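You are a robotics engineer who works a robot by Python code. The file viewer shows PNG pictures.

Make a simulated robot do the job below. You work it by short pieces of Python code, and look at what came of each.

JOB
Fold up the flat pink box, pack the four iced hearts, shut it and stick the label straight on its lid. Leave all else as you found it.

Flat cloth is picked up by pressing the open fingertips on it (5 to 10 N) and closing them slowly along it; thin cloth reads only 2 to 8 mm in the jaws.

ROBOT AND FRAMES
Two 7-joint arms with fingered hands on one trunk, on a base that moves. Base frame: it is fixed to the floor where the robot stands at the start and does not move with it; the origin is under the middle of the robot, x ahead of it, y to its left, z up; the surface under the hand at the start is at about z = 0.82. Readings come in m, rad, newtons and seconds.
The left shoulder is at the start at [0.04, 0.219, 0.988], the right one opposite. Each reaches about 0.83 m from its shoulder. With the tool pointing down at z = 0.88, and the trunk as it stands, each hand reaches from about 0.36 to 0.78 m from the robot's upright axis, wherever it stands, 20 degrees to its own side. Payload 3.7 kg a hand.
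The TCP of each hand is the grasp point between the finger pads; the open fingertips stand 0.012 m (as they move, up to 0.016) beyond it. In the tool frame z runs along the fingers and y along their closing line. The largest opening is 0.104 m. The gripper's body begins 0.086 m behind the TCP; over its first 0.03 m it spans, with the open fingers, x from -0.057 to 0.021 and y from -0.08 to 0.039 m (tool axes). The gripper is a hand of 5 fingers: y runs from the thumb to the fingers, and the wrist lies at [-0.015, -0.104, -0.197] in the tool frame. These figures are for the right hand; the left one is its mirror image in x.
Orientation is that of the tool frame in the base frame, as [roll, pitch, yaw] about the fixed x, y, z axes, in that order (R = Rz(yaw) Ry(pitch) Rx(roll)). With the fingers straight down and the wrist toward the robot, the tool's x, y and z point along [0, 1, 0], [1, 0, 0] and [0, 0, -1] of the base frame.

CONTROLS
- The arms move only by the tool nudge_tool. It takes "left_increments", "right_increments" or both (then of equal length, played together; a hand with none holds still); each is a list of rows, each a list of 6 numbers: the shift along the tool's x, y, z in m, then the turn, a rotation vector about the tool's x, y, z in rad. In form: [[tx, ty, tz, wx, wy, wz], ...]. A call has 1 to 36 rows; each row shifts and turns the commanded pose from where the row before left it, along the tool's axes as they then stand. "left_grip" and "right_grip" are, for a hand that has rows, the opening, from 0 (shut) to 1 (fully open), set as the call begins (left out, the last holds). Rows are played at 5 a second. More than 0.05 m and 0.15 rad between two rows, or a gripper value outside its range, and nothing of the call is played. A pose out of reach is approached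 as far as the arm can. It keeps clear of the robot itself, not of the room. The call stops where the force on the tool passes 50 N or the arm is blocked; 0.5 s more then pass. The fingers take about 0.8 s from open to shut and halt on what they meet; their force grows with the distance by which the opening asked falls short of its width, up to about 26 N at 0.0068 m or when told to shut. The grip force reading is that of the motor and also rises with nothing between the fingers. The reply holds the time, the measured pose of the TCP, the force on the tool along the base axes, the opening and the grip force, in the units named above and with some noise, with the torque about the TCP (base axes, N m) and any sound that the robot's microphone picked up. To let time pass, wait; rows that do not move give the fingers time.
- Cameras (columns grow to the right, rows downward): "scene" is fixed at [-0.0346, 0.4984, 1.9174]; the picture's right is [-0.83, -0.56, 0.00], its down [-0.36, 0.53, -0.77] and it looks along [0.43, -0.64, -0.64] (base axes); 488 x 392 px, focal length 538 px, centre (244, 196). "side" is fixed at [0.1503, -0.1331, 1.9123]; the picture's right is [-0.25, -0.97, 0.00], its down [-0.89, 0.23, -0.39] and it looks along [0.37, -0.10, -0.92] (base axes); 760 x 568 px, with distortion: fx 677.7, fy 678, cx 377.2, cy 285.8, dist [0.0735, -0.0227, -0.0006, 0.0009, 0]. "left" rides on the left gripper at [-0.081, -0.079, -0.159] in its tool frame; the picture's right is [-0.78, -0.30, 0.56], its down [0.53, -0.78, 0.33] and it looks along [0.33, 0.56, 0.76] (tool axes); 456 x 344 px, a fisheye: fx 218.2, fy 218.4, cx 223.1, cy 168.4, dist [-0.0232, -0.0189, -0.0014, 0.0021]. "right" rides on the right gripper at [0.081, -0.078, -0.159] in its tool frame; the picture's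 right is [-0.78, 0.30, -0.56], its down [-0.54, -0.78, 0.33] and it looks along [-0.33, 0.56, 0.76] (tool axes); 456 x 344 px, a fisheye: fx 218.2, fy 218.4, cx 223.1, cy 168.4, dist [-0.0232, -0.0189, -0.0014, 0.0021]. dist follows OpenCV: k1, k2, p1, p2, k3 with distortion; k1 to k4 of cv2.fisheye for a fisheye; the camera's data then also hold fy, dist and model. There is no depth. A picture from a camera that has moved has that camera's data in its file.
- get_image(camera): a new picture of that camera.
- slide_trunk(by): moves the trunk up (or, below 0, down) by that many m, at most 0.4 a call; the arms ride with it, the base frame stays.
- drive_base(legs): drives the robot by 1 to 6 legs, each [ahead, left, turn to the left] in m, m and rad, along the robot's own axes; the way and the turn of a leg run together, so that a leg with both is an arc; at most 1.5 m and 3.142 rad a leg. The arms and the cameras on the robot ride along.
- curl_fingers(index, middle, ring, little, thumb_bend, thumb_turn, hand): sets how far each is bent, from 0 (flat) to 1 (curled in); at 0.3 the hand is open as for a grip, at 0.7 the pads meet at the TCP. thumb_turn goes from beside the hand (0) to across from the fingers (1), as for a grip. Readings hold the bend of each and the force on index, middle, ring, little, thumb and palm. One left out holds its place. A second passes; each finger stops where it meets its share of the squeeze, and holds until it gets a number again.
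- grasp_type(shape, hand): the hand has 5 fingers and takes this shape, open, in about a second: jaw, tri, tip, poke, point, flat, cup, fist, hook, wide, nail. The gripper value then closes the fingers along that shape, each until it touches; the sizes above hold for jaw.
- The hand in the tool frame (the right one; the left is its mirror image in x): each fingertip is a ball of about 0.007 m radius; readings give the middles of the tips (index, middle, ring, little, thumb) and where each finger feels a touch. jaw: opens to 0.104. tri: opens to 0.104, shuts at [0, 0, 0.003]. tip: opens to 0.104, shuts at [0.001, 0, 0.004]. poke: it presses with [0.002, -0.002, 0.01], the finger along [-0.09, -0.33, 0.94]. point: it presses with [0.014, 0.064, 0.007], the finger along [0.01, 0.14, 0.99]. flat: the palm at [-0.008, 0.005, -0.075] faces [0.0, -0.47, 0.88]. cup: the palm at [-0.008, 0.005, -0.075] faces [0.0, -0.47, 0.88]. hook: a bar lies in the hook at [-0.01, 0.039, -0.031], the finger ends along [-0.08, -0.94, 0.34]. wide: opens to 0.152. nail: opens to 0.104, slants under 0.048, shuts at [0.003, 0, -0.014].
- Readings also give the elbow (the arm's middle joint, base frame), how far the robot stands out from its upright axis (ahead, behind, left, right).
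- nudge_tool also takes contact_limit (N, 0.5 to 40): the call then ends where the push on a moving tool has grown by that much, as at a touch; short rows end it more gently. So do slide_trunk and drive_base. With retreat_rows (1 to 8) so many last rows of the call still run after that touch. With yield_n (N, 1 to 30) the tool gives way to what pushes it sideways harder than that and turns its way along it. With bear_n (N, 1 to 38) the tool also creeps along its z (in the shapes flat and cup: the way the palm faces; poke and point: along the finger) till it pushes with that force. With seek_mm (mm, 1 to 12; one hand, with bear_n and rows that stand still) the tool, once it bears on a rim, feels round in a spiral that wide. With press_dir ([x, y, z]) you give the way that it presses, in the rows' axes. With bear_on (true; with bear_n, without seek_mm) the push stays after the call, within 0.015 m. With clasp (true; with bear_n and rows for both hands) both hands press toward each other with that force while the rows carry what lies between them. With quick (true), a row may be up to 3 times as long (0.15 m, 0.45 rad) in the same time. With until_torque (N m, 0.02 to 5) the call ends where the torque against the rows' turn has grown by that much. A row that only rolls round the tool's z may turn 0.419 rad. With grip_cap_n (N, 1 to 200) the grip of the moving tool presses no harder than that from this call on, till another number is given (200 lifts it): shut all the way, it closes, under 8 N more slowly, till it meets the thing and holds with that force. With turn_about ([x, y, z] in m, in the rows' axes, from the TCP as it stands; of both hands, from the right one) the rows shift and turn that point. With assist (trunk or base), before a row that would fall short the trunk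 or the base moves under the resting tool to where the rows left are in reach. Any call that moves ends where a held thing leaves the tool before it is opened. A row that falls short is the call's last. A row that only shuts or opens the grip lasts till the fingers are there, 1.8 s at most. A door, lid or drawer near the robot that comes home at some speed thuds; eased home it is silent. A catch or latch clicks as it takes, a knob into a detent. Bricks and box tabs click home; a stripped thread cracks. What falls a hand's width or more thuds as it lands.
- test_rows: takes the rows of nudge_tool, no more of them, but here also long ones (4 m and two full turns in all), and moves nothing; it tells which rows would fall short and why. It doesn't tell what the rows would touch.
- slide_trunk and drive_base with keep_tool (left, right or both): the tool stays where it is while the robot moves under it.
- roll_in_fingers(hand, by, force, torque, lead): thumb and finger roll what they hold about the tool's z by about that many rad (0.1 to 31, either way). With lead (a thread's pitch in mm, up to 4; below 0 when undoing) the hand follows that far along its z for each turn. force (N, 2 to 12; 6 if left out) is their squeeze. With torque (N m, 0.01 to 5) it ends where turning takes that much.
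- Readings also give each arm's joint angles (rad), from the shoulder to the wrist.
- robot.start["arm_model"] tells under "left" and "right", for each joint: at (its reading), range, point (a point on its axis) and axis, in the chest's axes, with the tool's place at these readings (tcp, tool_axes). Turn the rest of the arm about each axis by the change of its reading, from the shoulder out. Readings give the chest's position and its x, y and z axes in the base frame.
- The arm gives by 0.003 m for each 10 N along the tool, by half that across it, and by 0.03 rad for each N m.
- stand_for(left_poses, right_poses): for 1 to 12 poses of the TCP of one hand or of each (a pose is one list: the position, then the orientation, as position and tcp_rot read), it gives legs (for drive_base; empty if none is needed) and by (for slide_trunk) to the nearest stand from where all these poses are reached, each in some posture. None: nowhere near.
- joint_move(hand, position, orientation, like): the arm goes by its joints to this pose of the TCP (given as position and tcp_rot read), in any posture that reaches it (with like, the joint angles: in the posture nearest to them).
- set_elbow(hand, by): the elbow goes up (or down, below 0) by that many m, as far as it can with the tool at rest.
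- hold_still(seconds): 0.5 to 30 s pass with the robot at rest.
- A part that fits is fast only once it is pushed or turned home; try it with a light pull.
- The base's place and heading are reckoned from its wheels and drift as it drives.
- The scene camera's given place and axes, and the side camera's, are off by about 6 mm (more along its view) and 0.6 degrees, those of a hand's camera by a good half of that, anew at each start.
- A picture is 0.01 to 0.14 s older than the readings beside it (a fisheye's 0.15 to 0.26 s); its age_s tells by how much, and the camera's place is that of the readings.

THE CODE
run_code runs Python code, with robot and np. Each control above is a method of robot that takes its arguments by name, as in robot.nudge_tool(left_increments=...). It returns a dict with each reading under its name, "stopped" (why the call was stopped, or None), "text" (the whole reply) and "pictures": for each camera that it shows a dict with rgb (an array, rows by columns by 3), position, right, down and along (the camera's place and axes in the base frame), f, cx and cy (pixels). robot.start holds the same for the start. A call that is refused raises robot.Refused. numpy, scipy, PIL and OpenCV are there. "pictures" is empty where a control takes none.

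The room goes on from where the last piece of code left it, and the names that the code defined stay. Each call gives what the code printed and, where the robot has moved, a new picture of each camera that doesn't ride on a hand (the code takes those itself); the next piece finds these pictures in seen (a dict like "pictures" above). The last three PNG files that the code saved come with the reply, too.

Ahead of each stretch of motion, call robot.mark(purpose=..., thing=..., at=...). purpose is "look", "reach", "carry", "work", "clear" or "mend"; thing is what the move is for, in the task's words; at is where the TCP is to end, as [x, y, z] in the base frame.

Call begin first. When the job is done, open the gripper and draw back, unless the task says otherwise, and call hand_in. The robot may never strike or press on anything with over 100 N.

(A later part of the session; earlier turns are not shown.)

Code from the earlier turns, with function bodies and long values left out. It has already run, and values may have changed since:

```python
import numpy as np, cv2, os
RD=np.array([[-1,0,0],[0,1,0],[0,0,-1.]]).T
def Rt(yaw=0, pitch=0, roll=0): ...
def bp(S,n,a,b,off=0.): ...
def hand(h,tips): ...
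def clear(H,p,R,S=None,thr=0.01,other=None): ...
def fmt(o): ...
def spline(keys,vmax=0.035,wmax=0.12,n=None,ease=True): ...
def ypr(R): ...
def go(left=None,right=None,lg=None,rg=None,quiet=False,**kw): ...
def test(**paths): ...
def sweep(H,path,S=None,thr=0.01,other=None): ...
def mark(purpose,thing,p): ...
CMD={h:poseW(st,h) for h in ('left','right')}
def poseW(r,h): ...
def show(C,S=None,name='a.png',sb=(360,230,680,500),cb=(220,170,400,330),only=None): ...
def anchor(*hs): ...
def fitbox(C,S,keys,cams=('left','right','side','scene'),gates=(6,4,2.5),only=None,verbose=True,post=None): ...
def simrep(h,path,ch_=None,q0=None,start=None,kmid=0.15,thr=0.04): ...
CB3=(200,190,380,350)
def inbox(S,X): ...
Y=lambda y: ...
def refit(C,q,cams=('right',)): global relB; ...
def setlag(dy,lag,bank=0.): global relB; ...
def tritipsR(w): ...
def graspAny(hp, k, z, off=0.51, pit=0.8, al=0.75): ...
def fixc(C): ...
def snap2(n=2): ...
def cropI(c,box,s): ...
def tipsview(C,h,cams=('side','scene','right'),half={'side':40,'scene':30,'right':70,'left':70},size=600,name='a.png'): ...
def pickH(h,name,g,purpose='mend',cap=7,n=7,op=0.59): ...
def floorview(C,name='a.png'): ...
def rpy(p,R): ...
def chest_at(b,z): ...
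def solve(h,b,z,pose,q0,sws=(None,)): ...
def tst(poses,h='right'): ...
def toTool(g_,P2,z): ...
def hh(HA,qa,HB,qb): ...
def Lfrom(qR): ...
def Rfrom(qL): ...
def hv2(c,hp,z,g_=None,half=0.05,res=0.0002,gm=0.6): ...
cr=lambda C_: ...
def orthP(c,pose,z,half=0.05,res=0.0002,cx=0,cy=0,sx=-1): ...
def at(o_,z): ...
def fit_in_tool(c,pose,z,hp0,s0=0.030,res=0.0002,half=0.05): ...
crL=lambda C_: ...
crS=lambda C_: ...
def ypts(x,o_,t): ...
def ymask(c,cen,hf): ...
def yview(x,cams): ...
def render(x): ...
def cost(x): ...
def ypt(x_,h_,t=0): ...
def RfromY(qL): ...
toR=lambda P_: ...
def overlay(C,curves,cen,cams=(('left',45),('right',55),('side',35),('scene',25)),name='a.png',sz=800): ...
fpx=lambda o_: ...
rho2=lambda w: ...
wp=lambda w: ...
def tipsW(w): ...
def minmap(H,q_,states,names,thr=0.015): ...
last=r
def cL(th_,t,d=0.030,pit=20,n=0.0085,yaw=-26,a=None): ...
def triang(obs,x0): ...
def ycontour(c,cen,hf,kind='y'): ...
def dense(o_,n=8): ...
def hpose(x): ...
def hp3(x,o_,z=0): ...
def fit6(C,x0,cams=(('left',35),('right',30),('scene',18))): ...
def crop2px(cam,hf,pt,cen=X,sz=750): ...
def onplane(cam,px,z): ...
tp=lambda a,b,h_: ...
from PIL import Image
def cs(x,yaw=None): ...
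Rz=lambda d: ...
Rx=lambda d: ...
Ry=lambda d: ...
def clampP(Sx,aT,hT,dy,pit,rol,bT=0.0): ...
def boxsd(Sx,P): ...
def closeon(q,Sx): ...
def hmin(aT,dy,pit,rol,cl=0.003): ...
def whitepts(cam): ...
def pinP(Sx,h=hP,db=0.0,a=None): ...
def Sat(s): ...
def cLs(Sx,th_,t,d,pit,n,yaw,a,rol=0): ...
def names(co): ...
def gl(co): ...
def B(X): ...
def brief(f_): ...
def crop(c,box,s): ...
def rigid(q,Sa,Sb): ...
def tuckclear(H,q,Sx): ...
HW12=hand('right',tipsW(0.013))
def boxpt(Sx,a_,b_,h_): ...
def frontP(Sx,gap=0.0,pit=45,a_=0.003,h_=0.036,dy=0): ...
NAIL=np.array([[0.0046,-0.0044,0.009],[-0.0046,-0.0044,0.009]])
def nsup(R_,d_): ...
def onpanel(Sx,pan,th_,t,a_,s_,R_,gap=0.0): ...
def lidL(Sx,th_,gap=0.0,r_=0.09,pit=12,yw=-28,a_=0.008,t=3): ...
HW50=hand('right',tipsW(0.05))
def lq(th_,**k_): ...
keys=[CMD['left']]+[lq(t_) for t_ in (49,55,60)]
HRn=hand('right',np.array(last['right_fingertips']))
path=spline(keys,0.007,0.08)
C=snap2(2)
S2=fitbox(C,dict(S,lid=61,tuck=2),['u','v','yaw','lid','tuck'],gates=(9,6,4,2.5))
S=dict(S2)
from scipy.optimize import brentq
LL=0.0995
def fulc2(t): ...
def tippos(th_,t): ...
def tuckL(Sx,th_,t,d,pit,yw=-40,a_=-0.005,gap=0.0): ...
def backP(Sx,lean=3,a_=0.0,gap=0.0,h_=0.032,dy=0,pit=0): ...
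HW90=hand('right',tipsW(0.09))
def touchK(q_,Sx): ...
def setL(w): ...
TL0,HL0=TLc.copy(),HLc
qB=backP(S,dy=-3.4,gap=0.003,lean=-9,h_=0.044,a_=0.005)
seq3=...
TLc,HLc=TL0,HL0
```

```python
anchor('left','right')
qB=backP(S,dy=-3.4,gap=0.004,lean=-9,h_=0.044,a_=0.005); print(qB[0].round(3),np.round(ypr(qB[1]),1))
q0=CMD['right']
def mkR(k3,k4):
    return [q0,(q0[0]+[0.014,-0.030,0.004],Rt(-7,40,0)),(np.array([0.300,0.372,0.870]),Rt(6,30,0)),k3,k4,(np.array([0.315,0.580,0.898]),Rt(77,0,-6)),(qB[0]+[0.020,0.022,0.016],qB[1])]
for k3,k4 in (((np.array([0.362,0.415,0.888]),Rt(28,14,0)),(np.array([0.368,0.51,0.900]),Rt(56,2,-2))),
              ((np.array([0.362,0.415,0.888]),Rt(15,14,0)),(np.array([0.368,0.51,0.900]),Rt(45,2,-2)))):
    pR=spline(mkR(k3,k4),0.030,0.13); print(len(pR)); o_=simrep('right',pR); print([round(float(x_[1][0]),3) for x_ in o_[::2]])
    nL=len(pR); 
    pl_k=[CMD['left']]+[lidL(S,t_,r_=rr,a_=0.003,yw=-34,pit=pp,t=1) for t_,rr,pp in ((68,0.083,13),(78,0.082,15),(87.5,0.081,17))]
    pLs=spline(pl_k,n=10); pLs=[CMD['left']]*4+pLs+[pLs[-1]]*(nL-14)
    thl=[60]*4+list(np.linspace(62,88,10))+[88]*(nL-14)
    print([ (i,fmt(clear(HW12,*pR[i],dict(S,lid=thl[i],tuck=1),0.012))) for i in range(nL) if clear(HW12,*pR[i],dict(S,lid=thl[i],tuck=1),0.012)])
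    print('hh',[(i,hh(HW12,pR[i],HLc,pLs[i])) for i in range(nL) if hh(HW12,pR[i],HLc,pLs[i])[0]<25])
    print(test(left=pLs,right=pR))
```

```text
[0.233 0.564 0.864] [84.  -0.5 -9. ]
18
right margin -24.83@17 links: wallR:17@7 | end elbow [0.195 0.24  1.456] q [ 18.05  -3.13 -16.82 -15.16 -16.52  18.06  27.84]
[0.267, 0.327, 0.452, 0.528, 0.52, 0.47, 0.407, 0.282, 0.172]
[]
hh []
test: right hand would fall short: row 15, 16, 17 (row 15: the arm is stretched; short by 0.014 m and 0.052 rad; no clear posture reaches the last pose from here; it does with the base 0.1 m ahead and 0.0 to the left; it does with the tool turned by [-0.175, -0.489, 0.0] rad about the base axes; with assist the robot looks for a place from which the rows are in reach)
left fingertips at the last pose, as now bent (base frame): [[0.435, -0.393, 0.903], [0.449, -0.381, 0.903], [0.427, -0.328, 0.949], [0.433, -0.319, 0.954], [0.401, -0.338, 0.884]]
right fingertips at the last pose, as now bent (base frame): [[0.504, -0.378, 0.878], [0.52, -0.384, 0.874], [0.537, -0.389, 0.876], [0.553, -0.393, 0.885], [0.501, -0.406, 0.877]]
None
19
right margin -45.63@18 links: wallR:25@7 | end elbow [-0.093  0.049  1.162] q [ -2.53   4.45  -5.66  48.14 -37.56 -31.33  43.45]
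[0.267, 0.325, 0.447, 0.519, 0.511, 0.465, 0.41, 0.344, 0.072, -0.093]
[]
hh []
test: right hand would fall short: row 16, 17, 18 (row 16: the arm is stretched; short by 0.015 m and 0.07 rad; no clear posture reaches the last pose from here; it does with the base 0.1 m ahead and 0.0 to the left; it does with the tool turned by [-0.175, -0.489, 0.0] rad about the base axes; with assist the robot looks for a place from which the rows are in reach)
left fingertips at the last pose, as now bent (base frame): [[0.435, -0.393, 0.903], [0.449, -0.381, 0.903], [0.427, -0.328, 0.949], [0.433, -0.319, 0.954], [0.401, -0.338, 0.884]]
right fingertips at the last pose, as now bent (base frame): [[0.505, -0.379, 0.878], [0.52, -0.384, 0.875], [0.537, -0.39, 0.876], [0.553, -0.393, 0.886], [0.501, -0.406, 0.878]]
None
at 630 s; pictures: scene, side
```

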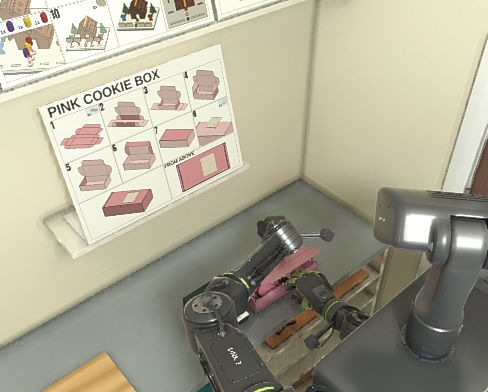

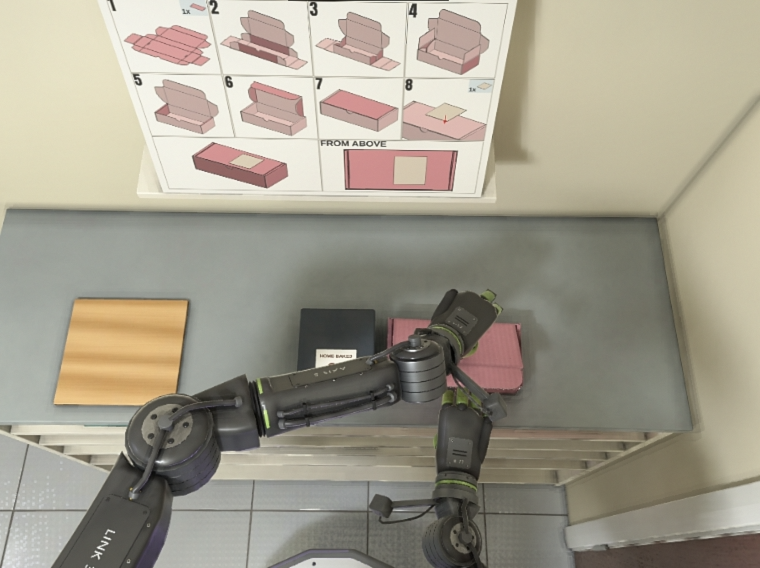

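```python
TL8,HL8=setL(0.08)
TLc,HLc=TL8,HL8
seq3=[(89.2,3,0.037,16),(88.4,20,0.036,17),(87.6,35,0.035,19),(86.3,50,0.034,21),(85.0,60,0.033,21),(81.5,70,0.032,21),(77,79,0.031,20),(70,88,0.030,19),(63,96,0.030,18),(62,103,0.029,18),(68,103,0.029,18)]
via=[(q0[0]+[0.014,-0.030,0.004],Rt(-7,40,0)),(np.array([0.300,0.372,0.870]),Rt(6,30,0)),(np.array([0.362,0.415,0.888]),Rt(15,14,0)),(np.array([0.360,0.50,0.905]),Rt(45,2,0))]
for lean in (-4,0,3):
  for aB in (-0.015,0.005,0.025):
    qb=backP(S,dy=-3.4,gap=0.0035,lean=lean,h_=0.043 if lean<=0 else 0.034,a_=aB)
    out_=[(aL,min(hh(HW90,qb,HL8,tuckL(S,*x_,yw=-42,a_=aL))[0] for x_ in seq3[-3:])) for aL in (-0.02,-0.005,0.01)]
    print(lean,aB,[(a_,float(b_)) for a_,b_ in out_],touchK(qb,S),tst(via+[(qb[0]+[0.07,0.008,0.035],qb[1]),(qb[0]+[0.0,0.008,0.012],qb[1]),qb],'right').split('\n')[0][:110])
TLc,HLc=TL0,HL0
```

```text
-4 -0.015 [(-0.02, 20.8), (-0.005, 23.3), (0.01, 19.1)] [np.float64(1.0), np.float64(1.1)] right hand would fall short: row 5 (row 5: the arm is stretched; short by 0.004 m and 0.017 rad; another postu
-4 0.005 [(-0.02, 14.7), (-0.005, 19.1), (0.01, 22.6)] [np.float64(1.0), np.float64(1.1)] right hand would fall short: row 5 (row 5: the arm is stretched; short by 0.006 m and 0.035 rad; another postu
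-4 0.025 [(-0.02, 14.5), (-0.005, 14.3), (0.01, 17.2)] [np.float64(1.0), np.float64(1.1)] right hand would fall short: row 5, 6 (row 5: the arm is stretched; short by 0.009 m and 0.07 rad; another pos
0 -0.015 [(-0.02, 14.1), (-0.005, 16.4), (0.01, 12.6)] [np.float64(0.5), np.float64(0.6)] every row is in reach
0 0.005 [(-0.02, 8.9), (-0.005, 12.3), (0.01, 15.6)] [np.float64(0.5), np.float64(0.6)] every row is in reach
0 0.025 [(-0.02, 7.8), (-0.005, 8.5), (0.01, 11.1)] [np.float64(0.5), np.float64(0.6)] every row is in reach
3 -0.015 [(-0.02, 4.8), (-0.005, 6.2), (0.01, 1.8)] [np.float64(-1.4), np.float64(-0.9)] every row is in reach
3 0.005 [(-0.02, 2.1), (-0.005, 4.4), (0.01, 5.3)] [np.float64(-1.4), np.float64(-0.9)] every row is in reach
3 0.025 [(-0.02, 2.8), (-0.005, 1.8), (0.01, 2.9)] [np.float64(-1.4), np.float64(-0.9)] every row is in reach
at 630 s; pictures: scene, side
```

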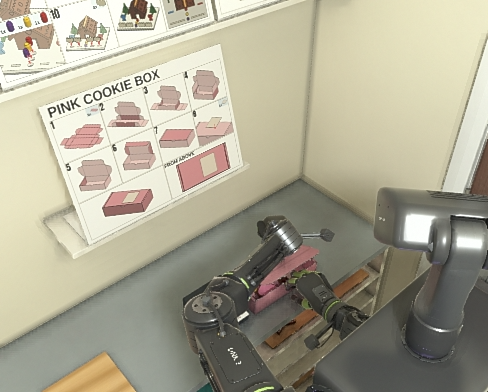

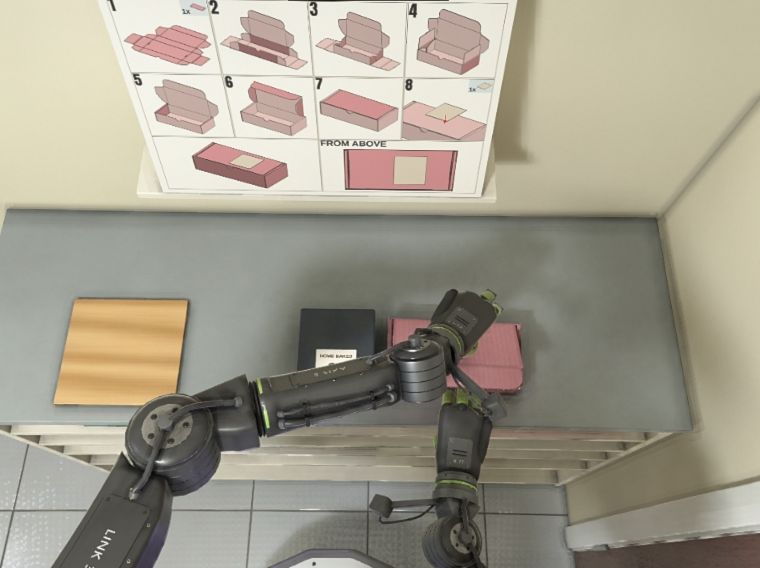

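```python
qB=backP(S,dy=-3.4,gap=0.0042,lean=-2,h_=0.043,a_=-0.015)
kA=[q0]+via[:3]+[(np.array([0.364,0.49,0.900]),Rt(42,3,2)),(np.array([0.345,0.548,0.903]),Rt(66,0,4))]
pRA=spline(kA,0.030,0.13); nL=len(pRA)
pl_k=[CMD['left']]+[lidL(S,t_,r_=rr,a_=0.003,yw=-34,pit=pp,t=1) for t_,rr,pp in ((68,0.083,13),(78,0.082,15),(87.5,0.081,17))]
pLA=[CMD['left']]*4+spline(pl_k,n=nL-4)
thl=[60]*4+list(np.linspace(63,88,nL-4))
print(nL,[ (i,fmt(clear(HW12,*pRA[i],dict(S,lid=thl[i],tuck=1),0.012))) for i in range(nL) if clear(HW12,*pRA[i],dict(S,lid=thl[i],tuck=1),0.012)])
print('hhA',min(hh(HW12,pRA[i],HL0,pLA[i]) for i in range(nL)))
TLc,HLc=TL8,HL8
kLB=[pLA[-1],onpanel(S,'lid',76,1,0.0,0.094,Rt(S['yaw']-37,17,0),0.001),tuckL(S,66,1,0.020,16,-41,-0.004,0.001),tuckL(S,67,2,0.036,16,-42,-0.005,0.001)]
kRB=[kA[-1],(qB[0]+[0.075,0.008,0.034],Rt(79,0,1)),(qB[0]+[0.018,0.009,0.014],qB[1]),qB]
nB=12
pLB=spline(kLB,n=7); pLB+= [pLB[-1]]*(nB-7); pRB=[kA[-1]]*2+spline(kRB,n=nB-2)
print('hhB',[float(hh(HW90,pRB[i],HL8,pLB[i])[0]) for i in range(nB)])
print([ (i,fmt(clear(HW90,*pRB[i],dict(S,lid=67,tuck=1),0.008))) for i in range(nB) if clear(HW90,*pRB[i],dict(S,lid=67,tuck=1),0.008)])
TLc,HLc=TL0,HL0
print(test(left=pLA+pLB,right=pRA+pRB)); o_=simrep('right',pRA+pRB); print([round(float(x_[1][0]),3) for x_ in o_[::2]])
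```

```text
15 []
hhA (np.float64(25.0), 'index1', 'middle1')
hhB [9.2, 8.2, 7.5, 7.9, 17.5, 29.1, 35.0, 35.5, 37.1, 23.9, 8.3, -0.3]
[(10, 'K/index:6 K/thumb:6 lid/index:6 lid/thumb:6'), (11, 'K/index:1 K/thumb:2 lid/index:1 lid/thumb:2')]
test: every row is in reach
left fingertips at the last pose, as now bent (base frame): [[0.397, -0.389, 0.955], [0.413, -0.379, 0.955], [0.398, -0.324, 1.001], [0.406, -0.316, 1.007], [0.371, -0.329, 0.937]]
right fingertips at the last pose, as now bent (base frame): [[0.494, -0.335, 0.86], [0.51, -0.341, 0.859], [0.527, -0.346, 0.862], [0.542, -0.349, 0.874], [0.491, -0.362, 0.86]]
None
right margin 0.33@3 links: wallR:25@7 | end elbow [0.279 0.286 1.072] q [ 0.98  0.2  -0.08  0.62  0.83 -1.63 -1.55]
[0.267, 0.326, 0.448, 0.519, 0.513, 0.477, 0.433, 0.396, 0.388, 0.366, 0.335, 0.309, 0.286, 0.279]
at 630 s; pictures: scene, side
```

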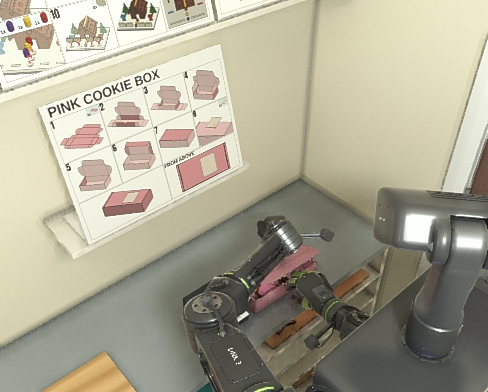

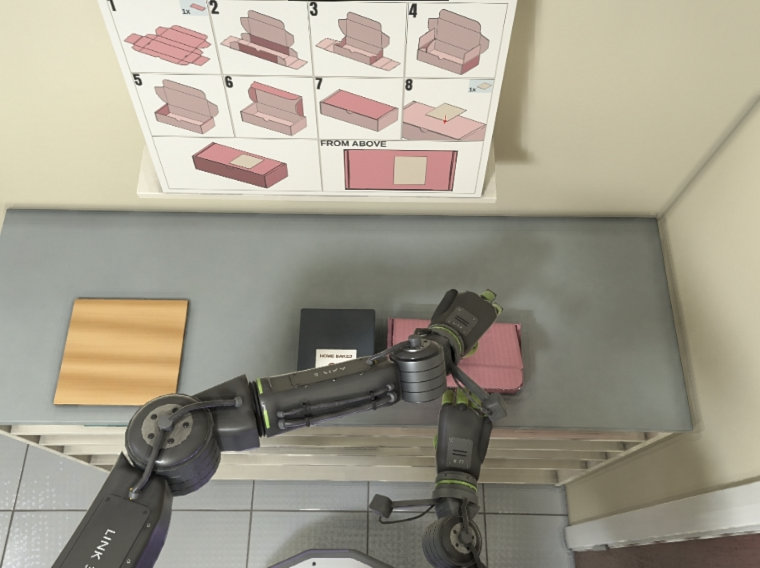

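```python
kA=[q0]+via[:3]+[(np.array([0.366,0.48,0.898]),Rt(38,4,2)),(np.array([0.362,0.535,0.902]),Rt(60,0,4))]
pRA=spline(kA,0.028,0.13); nL=len(pRA)
pLA=[CMD['left']]*4+spline(pl_k,n=nL-4)
thl=[60]*4+list(np.linspace(63,88,nL-4))
bad=[ (i,fmt(clear(HW12,*pRA[i],dict(S,lid=thl[i],tuck=1),0.012))) for i in range(nL) if clear(HW12,*pRA[i],dict(S,lid=thl[i],tuck=1),0.012)]
print(nL,bad,min(hh(HW12,pRA[i],HL0,pLA[i]) for i in range(nL)),hh(HW12,pRA[-1],HL8,pLA[-1]))
assert not bad
mark('work','shut the pink box',pLA[-1][0])
r=go(left=pLA,right=pRA)
print(last['right_finger forces'],last['left_finger forces'])
C=snap2(2)
S2=fitbox(C,dict(S,lid=87,tuck=1),['u','v','yaw','lid','tuck'],gates=(9,6,4,2.5))
show(C,S2,'a.png',(330,240,650,510),CB3)
```

```text
15 [(5, 'tuck/index:11 tuck/index1:11')] (np.float64(36.5), 'index1', 'index1') (np.float64(31.9), 'index1', 'index')
Traceback (most recent call last):
  File "code442", line 7, in <module>
    assert not bad
           ^^^^^^^
AssertionError
at 630 s; pictures: none, as the robot has not moved
```

```python
mark('work','shut the pink box',pLA[-1][0])
r=go(left=pLA,right=pRA)
print(last['right_finger forces'],last['left_finger forces'])
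C=snap2(2)
S2=fitbox(C,dict(S,lid=87,tuck=1),['u','v','yaw','lid','tuck'],gates=(9,6,4,2.5))
show(C,S2,'a.png',(330,240,650,510),CB3)
```

```text
t=633.9 stopped=None
  left p [0.2446 0.496  0.8978] ypr [-36.6  16.9   0.2] dcmd [-1.2 -1.   1.3] F [ 0.3 -0.2  0.8] w 0.0521 ff [0.1, 0.0, 0.0, 0.0, 1.1, 0.1] elb [-0.149  0.299  1.1  ] m0.23 sw74
  right p [0.364  0.5359 0.9032] ypr [60.2 -0.1  4. ] dcmd [2.  0.9 1.2] F [-0.6 -0.5 -0.2] w 0.013 ff [0.0, 0.0, 0.0, 0.0, 0.0, 0.0] elb [0.453 0.195 1.109] m0.81 sw67
  > left_touch: [-, -, -, -, [-0.0041, -0.0377, 0.0109]] | left joints allow a turn about the tool's z of: [0.524, -0.524] | right joints allow a turn about the tool's z of: [3.665, -0.698] | stops so far: 1
[0.0, 0.0, 0.0, 0.0, 0.0, 0.0] [0.1, 0.0, 0.0, 0.0, 1.1, 0.1]
{'u': 0.2256, 'v': 0.4988, 'yaw': -3.4, 'F': 90.5, 'K': 90.5, 'lid': 84.9, 'eKL': 90.0, 'eKR': 90.0, 'eFL': 90.0, 'oL': 90.0, 'sL': 90.0, 'iL': 90.0, 'eFR': 90.0, 'z': 0.8206, 'tilt': 0.0, 'bank': 0.0, 'wR': 95.0, 'oR': 90.0, 'wL': 91.7, 'sR': 90.0, 'iR': 90.0, 'tuck': 14.6} med 0.28 {'left': (386, 538), 'right': (214, 279), 'side': (202, 2908), 'scene': (152, 1345)}
at 634 s; pictures: scene, side, a.png
```

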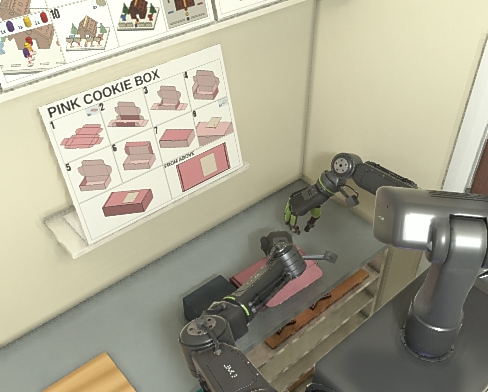

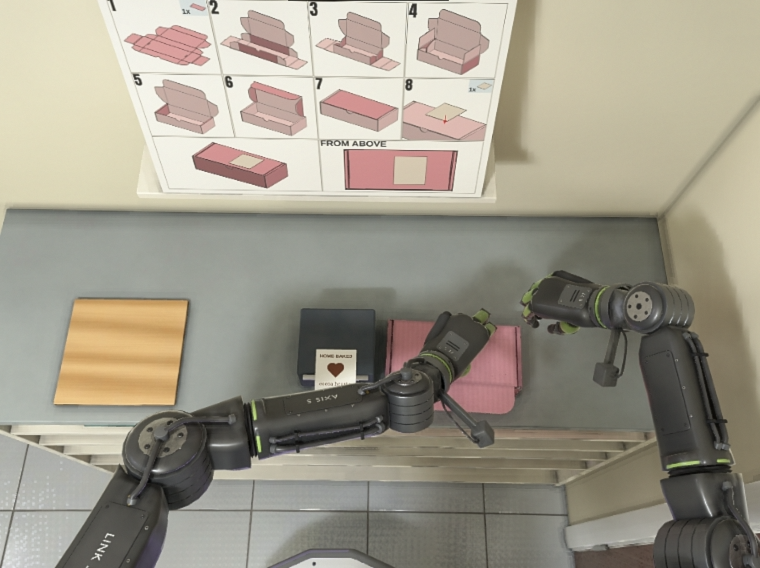

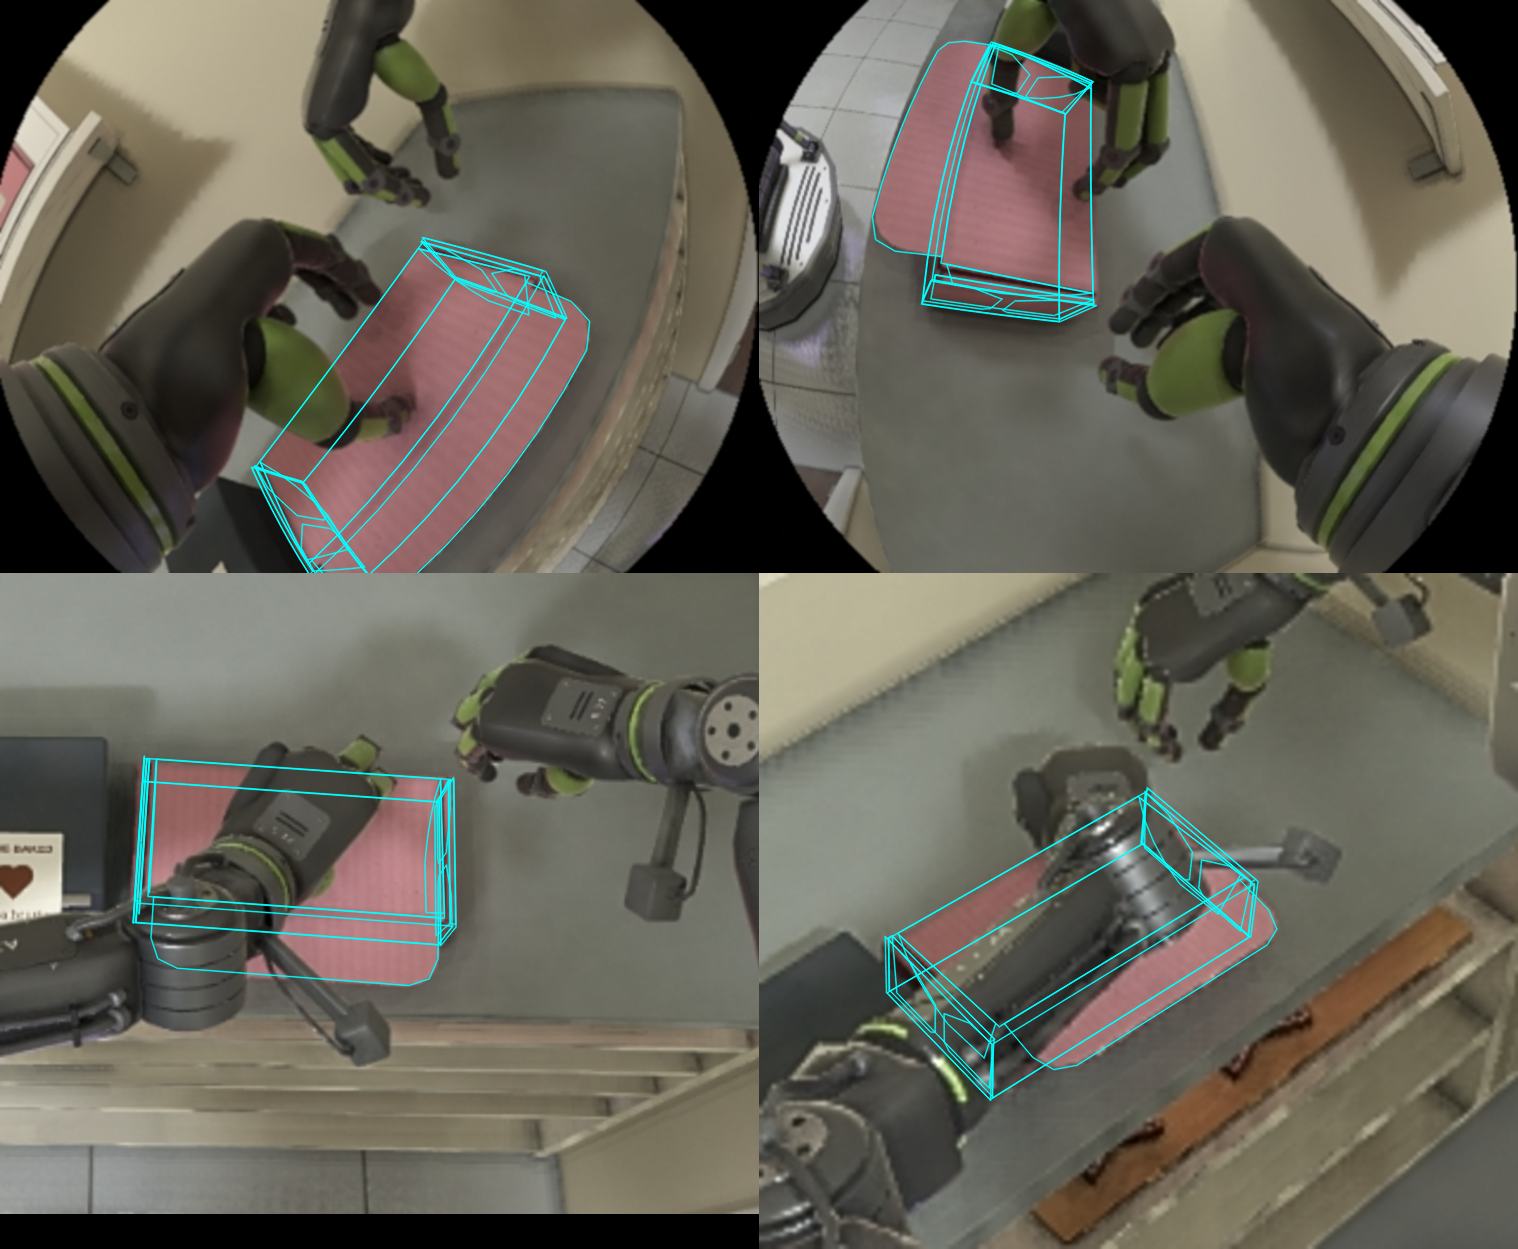

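```python
S=fitbox(C,dict(S2,lid=87,tuck=3),['u','v','yaw'],gates=(4,2.5))
Image.fromarray(crop(C['right'],(40,10,240,210),5)).save('b.png')
TLc,HLc=TL8,HL8
anchor('left')
kLB=[CMD['left'],onpanel(S,'lid',77,1,0.001,0.090,Rt(S['yaw']-37,17,0),0.001),tuckL(S,65,1,0.015,16,-41,-0.004,0.001),tuckL(S,63,2,0.037,16,-42,-0.005,0.001)]
pLB=spline(kLB,0.014,0.08); print(len(pLB),min(hh(HW12,CMD['right'],HL8,q_) for q_ in pLB))
mark('reach','tuck of the lid',pLB[-1][0])
r=go(left=pLB,lg=0.08/0.104)
print(last['left_fingertips'],last['left_finger forces'])
C=snap2(2)
for l_ in (62,67,72):
    S2=fitbox(C,dict(S,lid=l_,tuck=2),['u','v','yaw','lid','tuck'],gates=(6,4,2.5))
show(C,S2,'a.png',(330,240,650,510),CB3)
```

```text
{'u': 0.2254, 'v': 0.4984, 'yaw': -3.4, 'F': 90.5, 'K': 90.5, 'lid': 87.0, 'eKL': 90.0, 'eKR': 90.0, 'eFL': 90.0, 'oL': 90.0, 'sL': 90.0, 'iL': 90.0, 'eFR': 90.0, 'z': 0.8206, 'tilt': 0.0, 'bank': 0.0, 'wR': 95.0, 'oR': 90.0, 'wL': 91.7, 'sR': 90.0, 'iR': 90.0, 'tuck': 3.0} med 0.42 {'left': (384, 538), 'right': (196, 279), 'side': (209, 2908), 'scene': (152, 1345)}
7 (np.float64(22.7), 'index1', 'index')
t=635.8 stopped=None
  left p [0.2497 0.4642 0.9573] ypr [-45.1  16.   -0.3] dcmd [1.  0.  0.1] F [ 0.3  0.8 -0.1] w 0.0805 ff [0.0, 0.1, 0.1, 0.0, 0.3, 0.1] elb [-0.167  0.318  1.134] m0.29 sw78
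  right p [0.3651 0.5363 0.9014] ypr [60.2 -0.1  4. ] dcmd [ 3.1  1.3 -0.6] F [0.5 0.3 0.1] w 0.013 ff [0.0, 0.0, 0.1, 0.1, 0.0, 0.0] elb [0.45  0.194 1.107] m0.81 sw67
  > left joints allow a turn about the tool's z of: [0.524, -0.873] | stops so far: 1
[[-0.0088, 0.047, 0.004], [0.009, 0.0467, 0.0044], [0.0251, -0.0083, -0.0555], [0.0362, -0.008, -0.0616], [-0.0004, -0.0482, 0.0034]] [0.0, 0.1, 0.1, 0.0, 0.3, 0.1]
{'u': 0.2252, 'v': 0.4988, 'yaw': -3.5, 'F': 90.5, 'K': 90.5, 'lid': 63.1, 'eKL': 90.0, 'eKR': 90.0, 'eFL': 90.0, 'oL': 90.0, 'sL': 90.0, 'iL': 90.0, 'eFR': 90.0, 'z': 0.8206, 'tilt': 0.0, 'bank': 0.0, 'wR': 95.0, 'oR': 90.0, 'wL': 91.7, 'sR': 90.0, 'iR': 90.0, 'tuck': -6.6} med 0.29 {'left': (205, 572), 'right': (151, 291), 'side': (157, 2783), 'scene': (89, 1250)}
{'u': 0.2254, 'v': 0.4985, 'yaw': -2.9, 'F': 90.5, 'K': 90.5, 'lid': 63.5, 'eKL': 90.0, 'eKR': 90.0, 'eFL': 90.0, 'oL': 90.0, 'sL': 90.0, 'iL': 90.0, 'eFR': 90.0, 'z': 0.8206, 'tilt': 0.0, 'bank': 0.0, 'wR': 95.0, 'oR': 90.0, 'wL': 91.7, 'sR': 90.0, 'iR': 90.0, 'tuck': 13.2} med 0.32 {'left': (209, 572), 'right': (58, 291), 'side': (171, 2783), 'scene': (88, 1250)}
{'u': 0.2255, 'v': 0.4984, 'yaw': -2.9, 'F': 90.5, 'K': 90.5, 'lid': 71.4, 'eKL': 90.0, 'eKR': 90.0, 'eFL': 90.0, 'oL': 90.0, 'sL': 90.0, 'iL': 90.0, 'eFR': 90.0, 'z': 0.8206, 'tilt': 0.0, 'bank': 0.0, 'wR': 95.0, 'oR': 90.0, 'wL': 91.7, 'sR': 90.0, 'iR': 90.0, 'tuck': -7.0} med 0.31 {'left': (172, 572), 'right': (56, 291), 'side': (164, 2783), 'scene': (84, 1250)}
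at 636 s; pictures: scene, side, b.png, a.png
```

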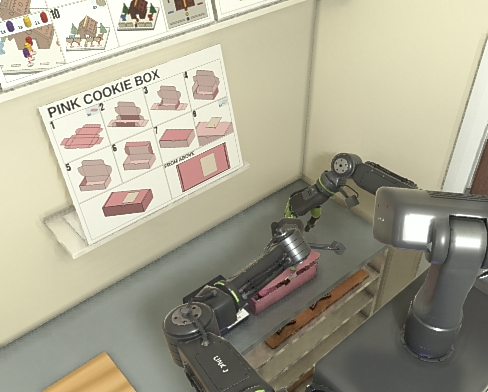

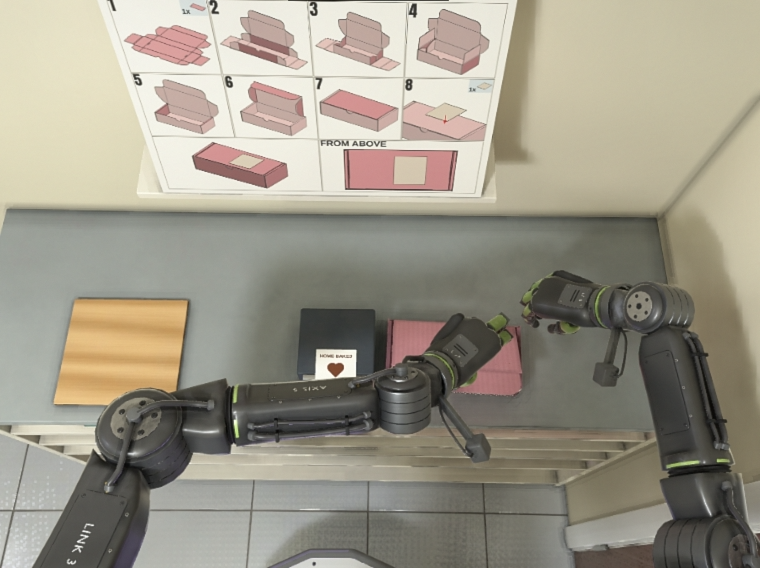

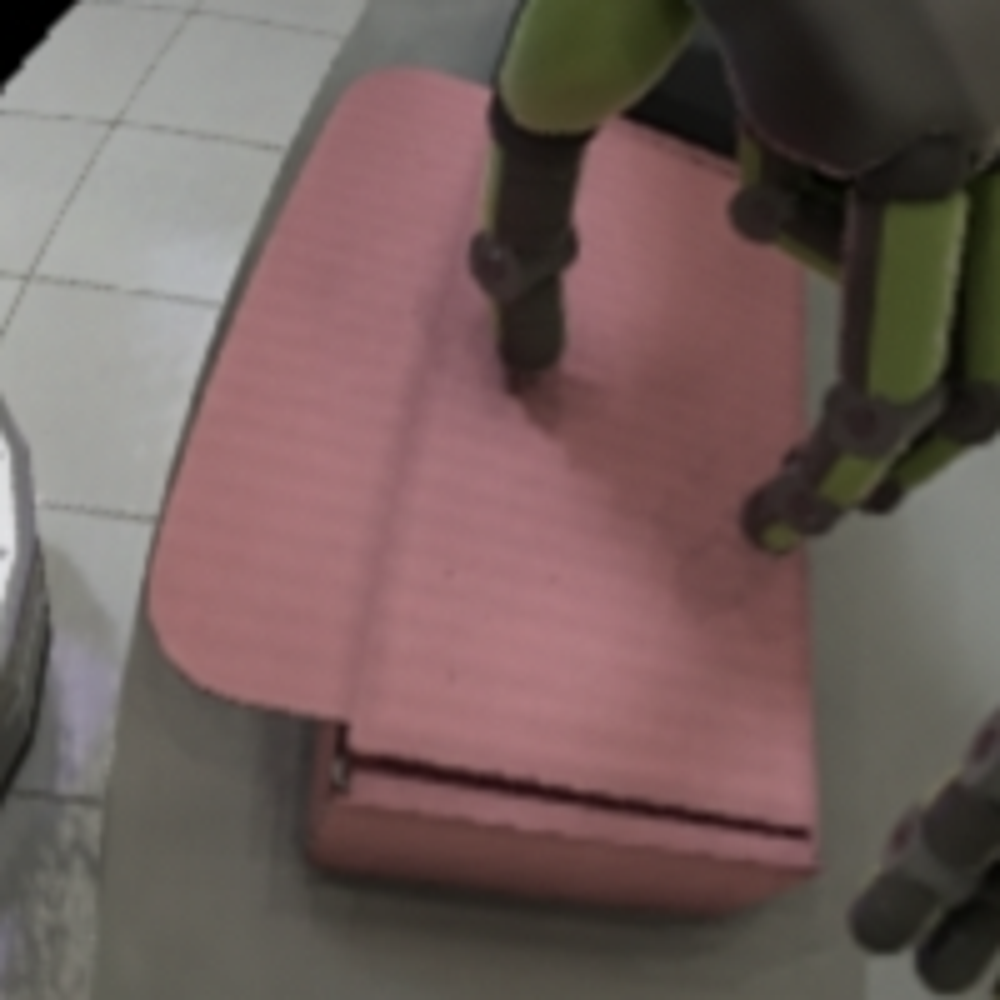

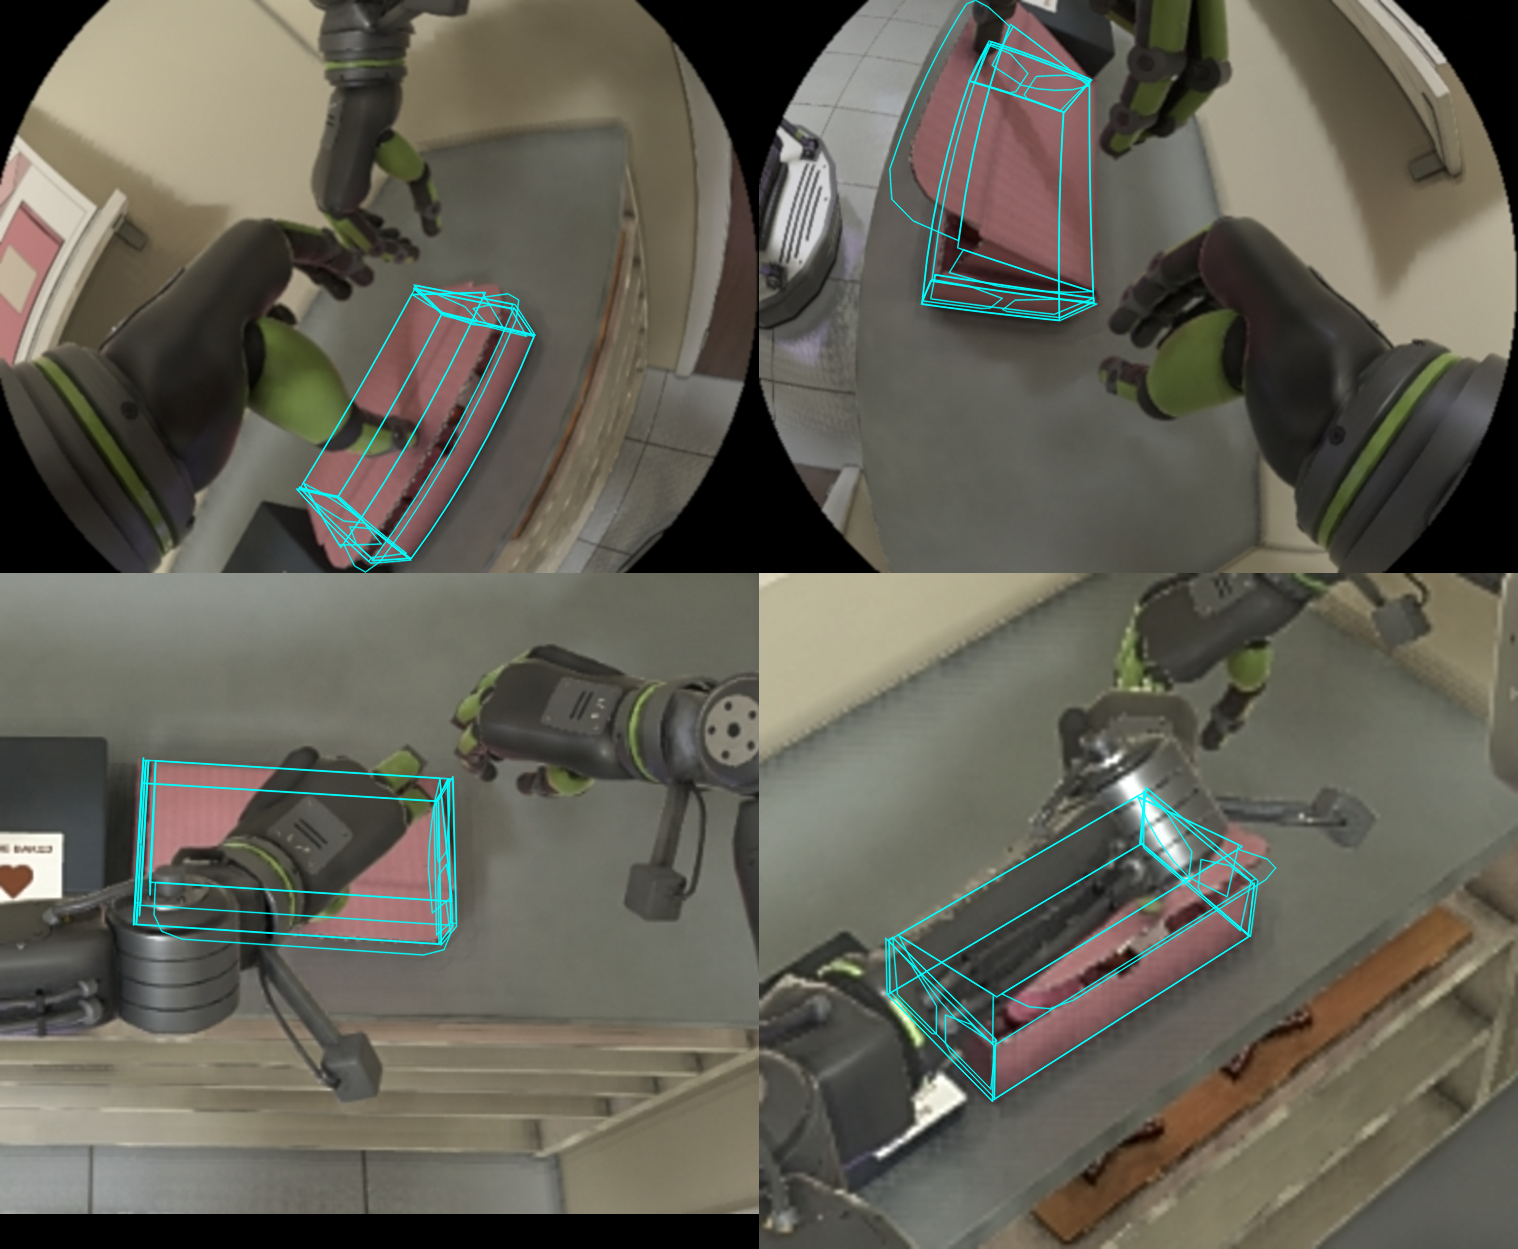

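```python
S=dict(S,u=0.2253,v=0.4987,yaw=-3.4,lid=62.5,tuck=0)
anchor('left','right')
qB=backP(S,dy=-3.4,gap=0.0042,lean=-2,h_=0.043,a_=-0.015)
kL=[CMD['left'],tuckL(S,75,2,0.0365,16,-42,-0.005),tuckL(S,87.5,3,0.036,16,-42,-0.005)]
pL1=spline(kL,n=8)
kR1=[CMD['right'],(qB[0]+[0.125,0.006,0.036],Rt(70,0,3)),(qB[0]+[0.085,0.010,0.028],Rt(78,0,1))]
pR1=[CMD['right']]*2+spline(kR1,n=6)
print([float(hh(HW12,a_,HL8,b_)[0]) for a_,b_ in zip(pR1,pL1)])
kR2=[kR1[-1],(qB[0]+[0.035,0.011,0.012],qB[1]),(qB[0]+[0.006,0.007,0.001],qB[1]),qB]
pR2=spline(kR2,0.016,0.1)
print([float(hh(HW90,a_,HL8,pL1[-1])[0]) for a_ in pR2]); sweep(HW90,pR2,dict(S,lid=88,tuck=3),0.012)
print(test(left=pL1+[pL1[-1]]*len(pR2),right=pR1+pR2))
```

```text
[46.8, 47.6, 50.2, 55.0, 57.5, 56.5, 56.3, 57.0]
[57.4, 58.2, 56.2, 55.4, 55.8, 43.8, 37.7]
clear(7 rows): K/index:1@6 K/thumb:2@6 lid/index:1@6 lid/thumb:2@6
test: every row is in reach
left fingertips at the last pose, as now bent (base frame): [[0.388, -0.396, 0.908], [0.403, -0.387, 0.908], [0.383, -0.319, 0.95], [0.392, -0.312, 0.956], [0.35, -0.312, 0.882]]
right fingertips at the last pose, as now bent (base frame): [[0.492, -0.333, 0.861], [0.508, -0.339, 0.86], [0.524, -0.344, 0.863], [0.539, -0.348, 0.875], [0.488, -0.36, 0.861]]
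None
at 636 s; pictures: scene, side
```

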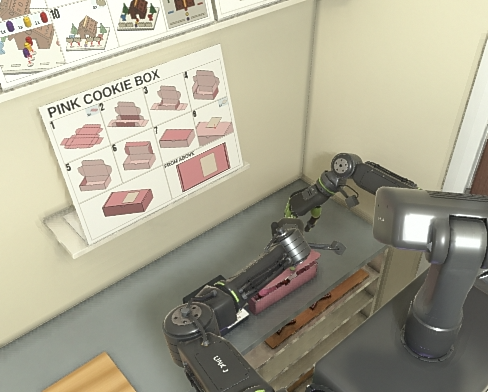

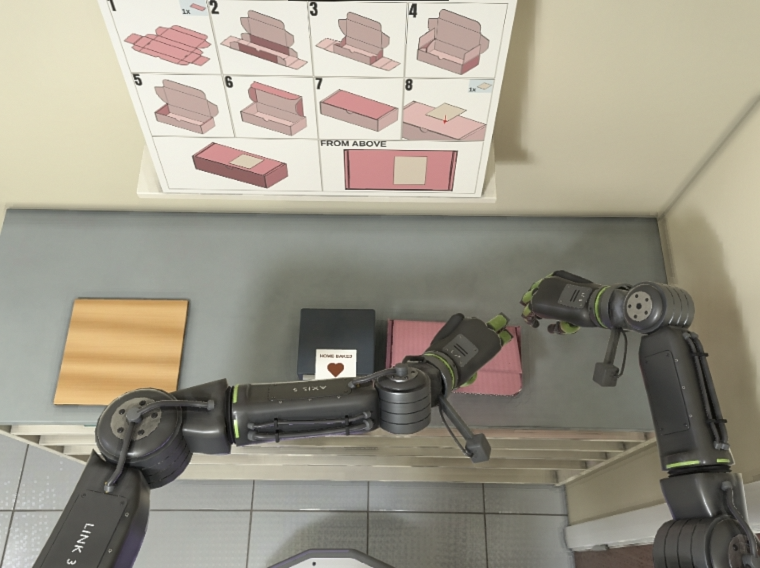

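```python
kR=[CMD['right'],(qB[0]+[0.125,0.006,0.036],Rt(70,0,3)),(qB[0]+[0.085,0.010,0.028],Rt(78,0,1)),(qB[0]+[0.035,0.012,0.012],qB[1]),(qB[0]+[0.004,0.009,0.001],qB[1])]
pR=[CMD['right']]*2+spline(kR,n=10); pL=pL1+[pL1[-1]]*4
d_=[float(hh(HW90 if i>1 else HW50,a_,HL8,b_)[0]) for i,(a_,b_) in enumerate(zip(pR,pL))]; print(d_)
assert min(d_)>12
mark('work','shut the pink box',pL[-1][0])
r=go(left=pL,right=pR,rg=0.09/0.152)
print(last['left_finger forces'],last['right_fingertips'])
C=snap2(2)
S2=fitbox(C,dict(S,lid=87.5,tuck=3),['u','v','yaw','lid','tuck'],gates=(6,4,2.5))
S3=fitbox(C,S2,['u','v','yaw','lid','tuck'],('left','right'),gates=(4,2.5))
show(C,S2,'a.png',(330,240,650,510),CB3)
```

```text
[46.8, 47.6, 50.3, 55.3, 57.0, 55.1, 55.6, 58.1, 56.9, 56.4, 52.7, 44.8]
t=639.4 stopped=None
  left p [0.2471 0.446  0.8999] ypr [-45.7  15.9   0.1] dcmd [-0.5 -0.4  0.4] F [-0.2 -0.8  0.8] w 0.0804 ff [0.0, 0.0, 0.0, 0.0, 0.5, 0.1] elb [-0.169  0.303  1.096] m0.29 sw74
  right p [0.2166 0.5726 0.8653] ypr [82.8 -0.1 -1.9] dcmd [-1.6  0.1  1.5] F [ 0.4 -0.5 -0.6] w 0.0911 ff [0.1, 0.0, 0.1, 0.0, 0.0, 0.1] elb [0.324 0.292 1.103] m0.58 sw56
  > left_touch: [-, -, -, -, [-0.0044, -0.0533, 0.0109]] | left joints allow a turn about the tool's z of: [0.524, -0.698] | right joints allow a turn about the tool's z of: [2.094, 0.0] | stops so far: 1
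[0.0, 0.0, 0.0, 0.0, 0.5, 0.1] [[0.0063, 0.0527, 0.0046], [-0.0114, 0.0529, 0.0036], [-0.0279, 0.0531, 0.0004], [-0.0427, 0.0515, -0.0165], [0.0006, -0.0521, 0.0026]]
{'u': 0.2241, 'v': 0.4977, 'yaw': -3.3, 'F': 90.5, 'K': 90.5, 'lid': 93.0, 'eKL': 90.0, 'eKR': 90.0, 'eFL': 90.0, 'oL': 90.0, 'sL': 90.0, 'iL': 90.0, 'eFR': 90.0, 'z': 0.8206, 'tilt': 0.0, 'bank': 0.0, 'wR': 95.0, 'oR': 90.0, 'wL': 91.7, 'sR': 90.0, 'iR': 90.0, 'tuck': -11.9} med 0.3 {'left': (232, 386), 'right': (199, 453), 'side': (244, 2968), 'scene': (101, 1268)}
{'u': 0.2241, 'v': 0.4974, 'yaw': -3.4, 'F': 90.5, 'K': 90.5, 'lid': 94.3, 'eKL': 90.0, 'eKR': 90.0, 'eFL': 90.0, 'oL': 90.0, 'sL': 90.0, 'iL': 90.0, 'eFR': 90.0, 'z': 0.8206, 'tilt': 0.0, 'bank': 0.0, 'wR': 95.0, 'oR': 90.0, 'wL': 91.7, 'sR': 90.0, 'iR': 90.0, 'tuck': -16.0} med 0.21 {'left': (233, 386), 'right': (204, 453)}
at 639 s; pictures: scene, side, a.png
```

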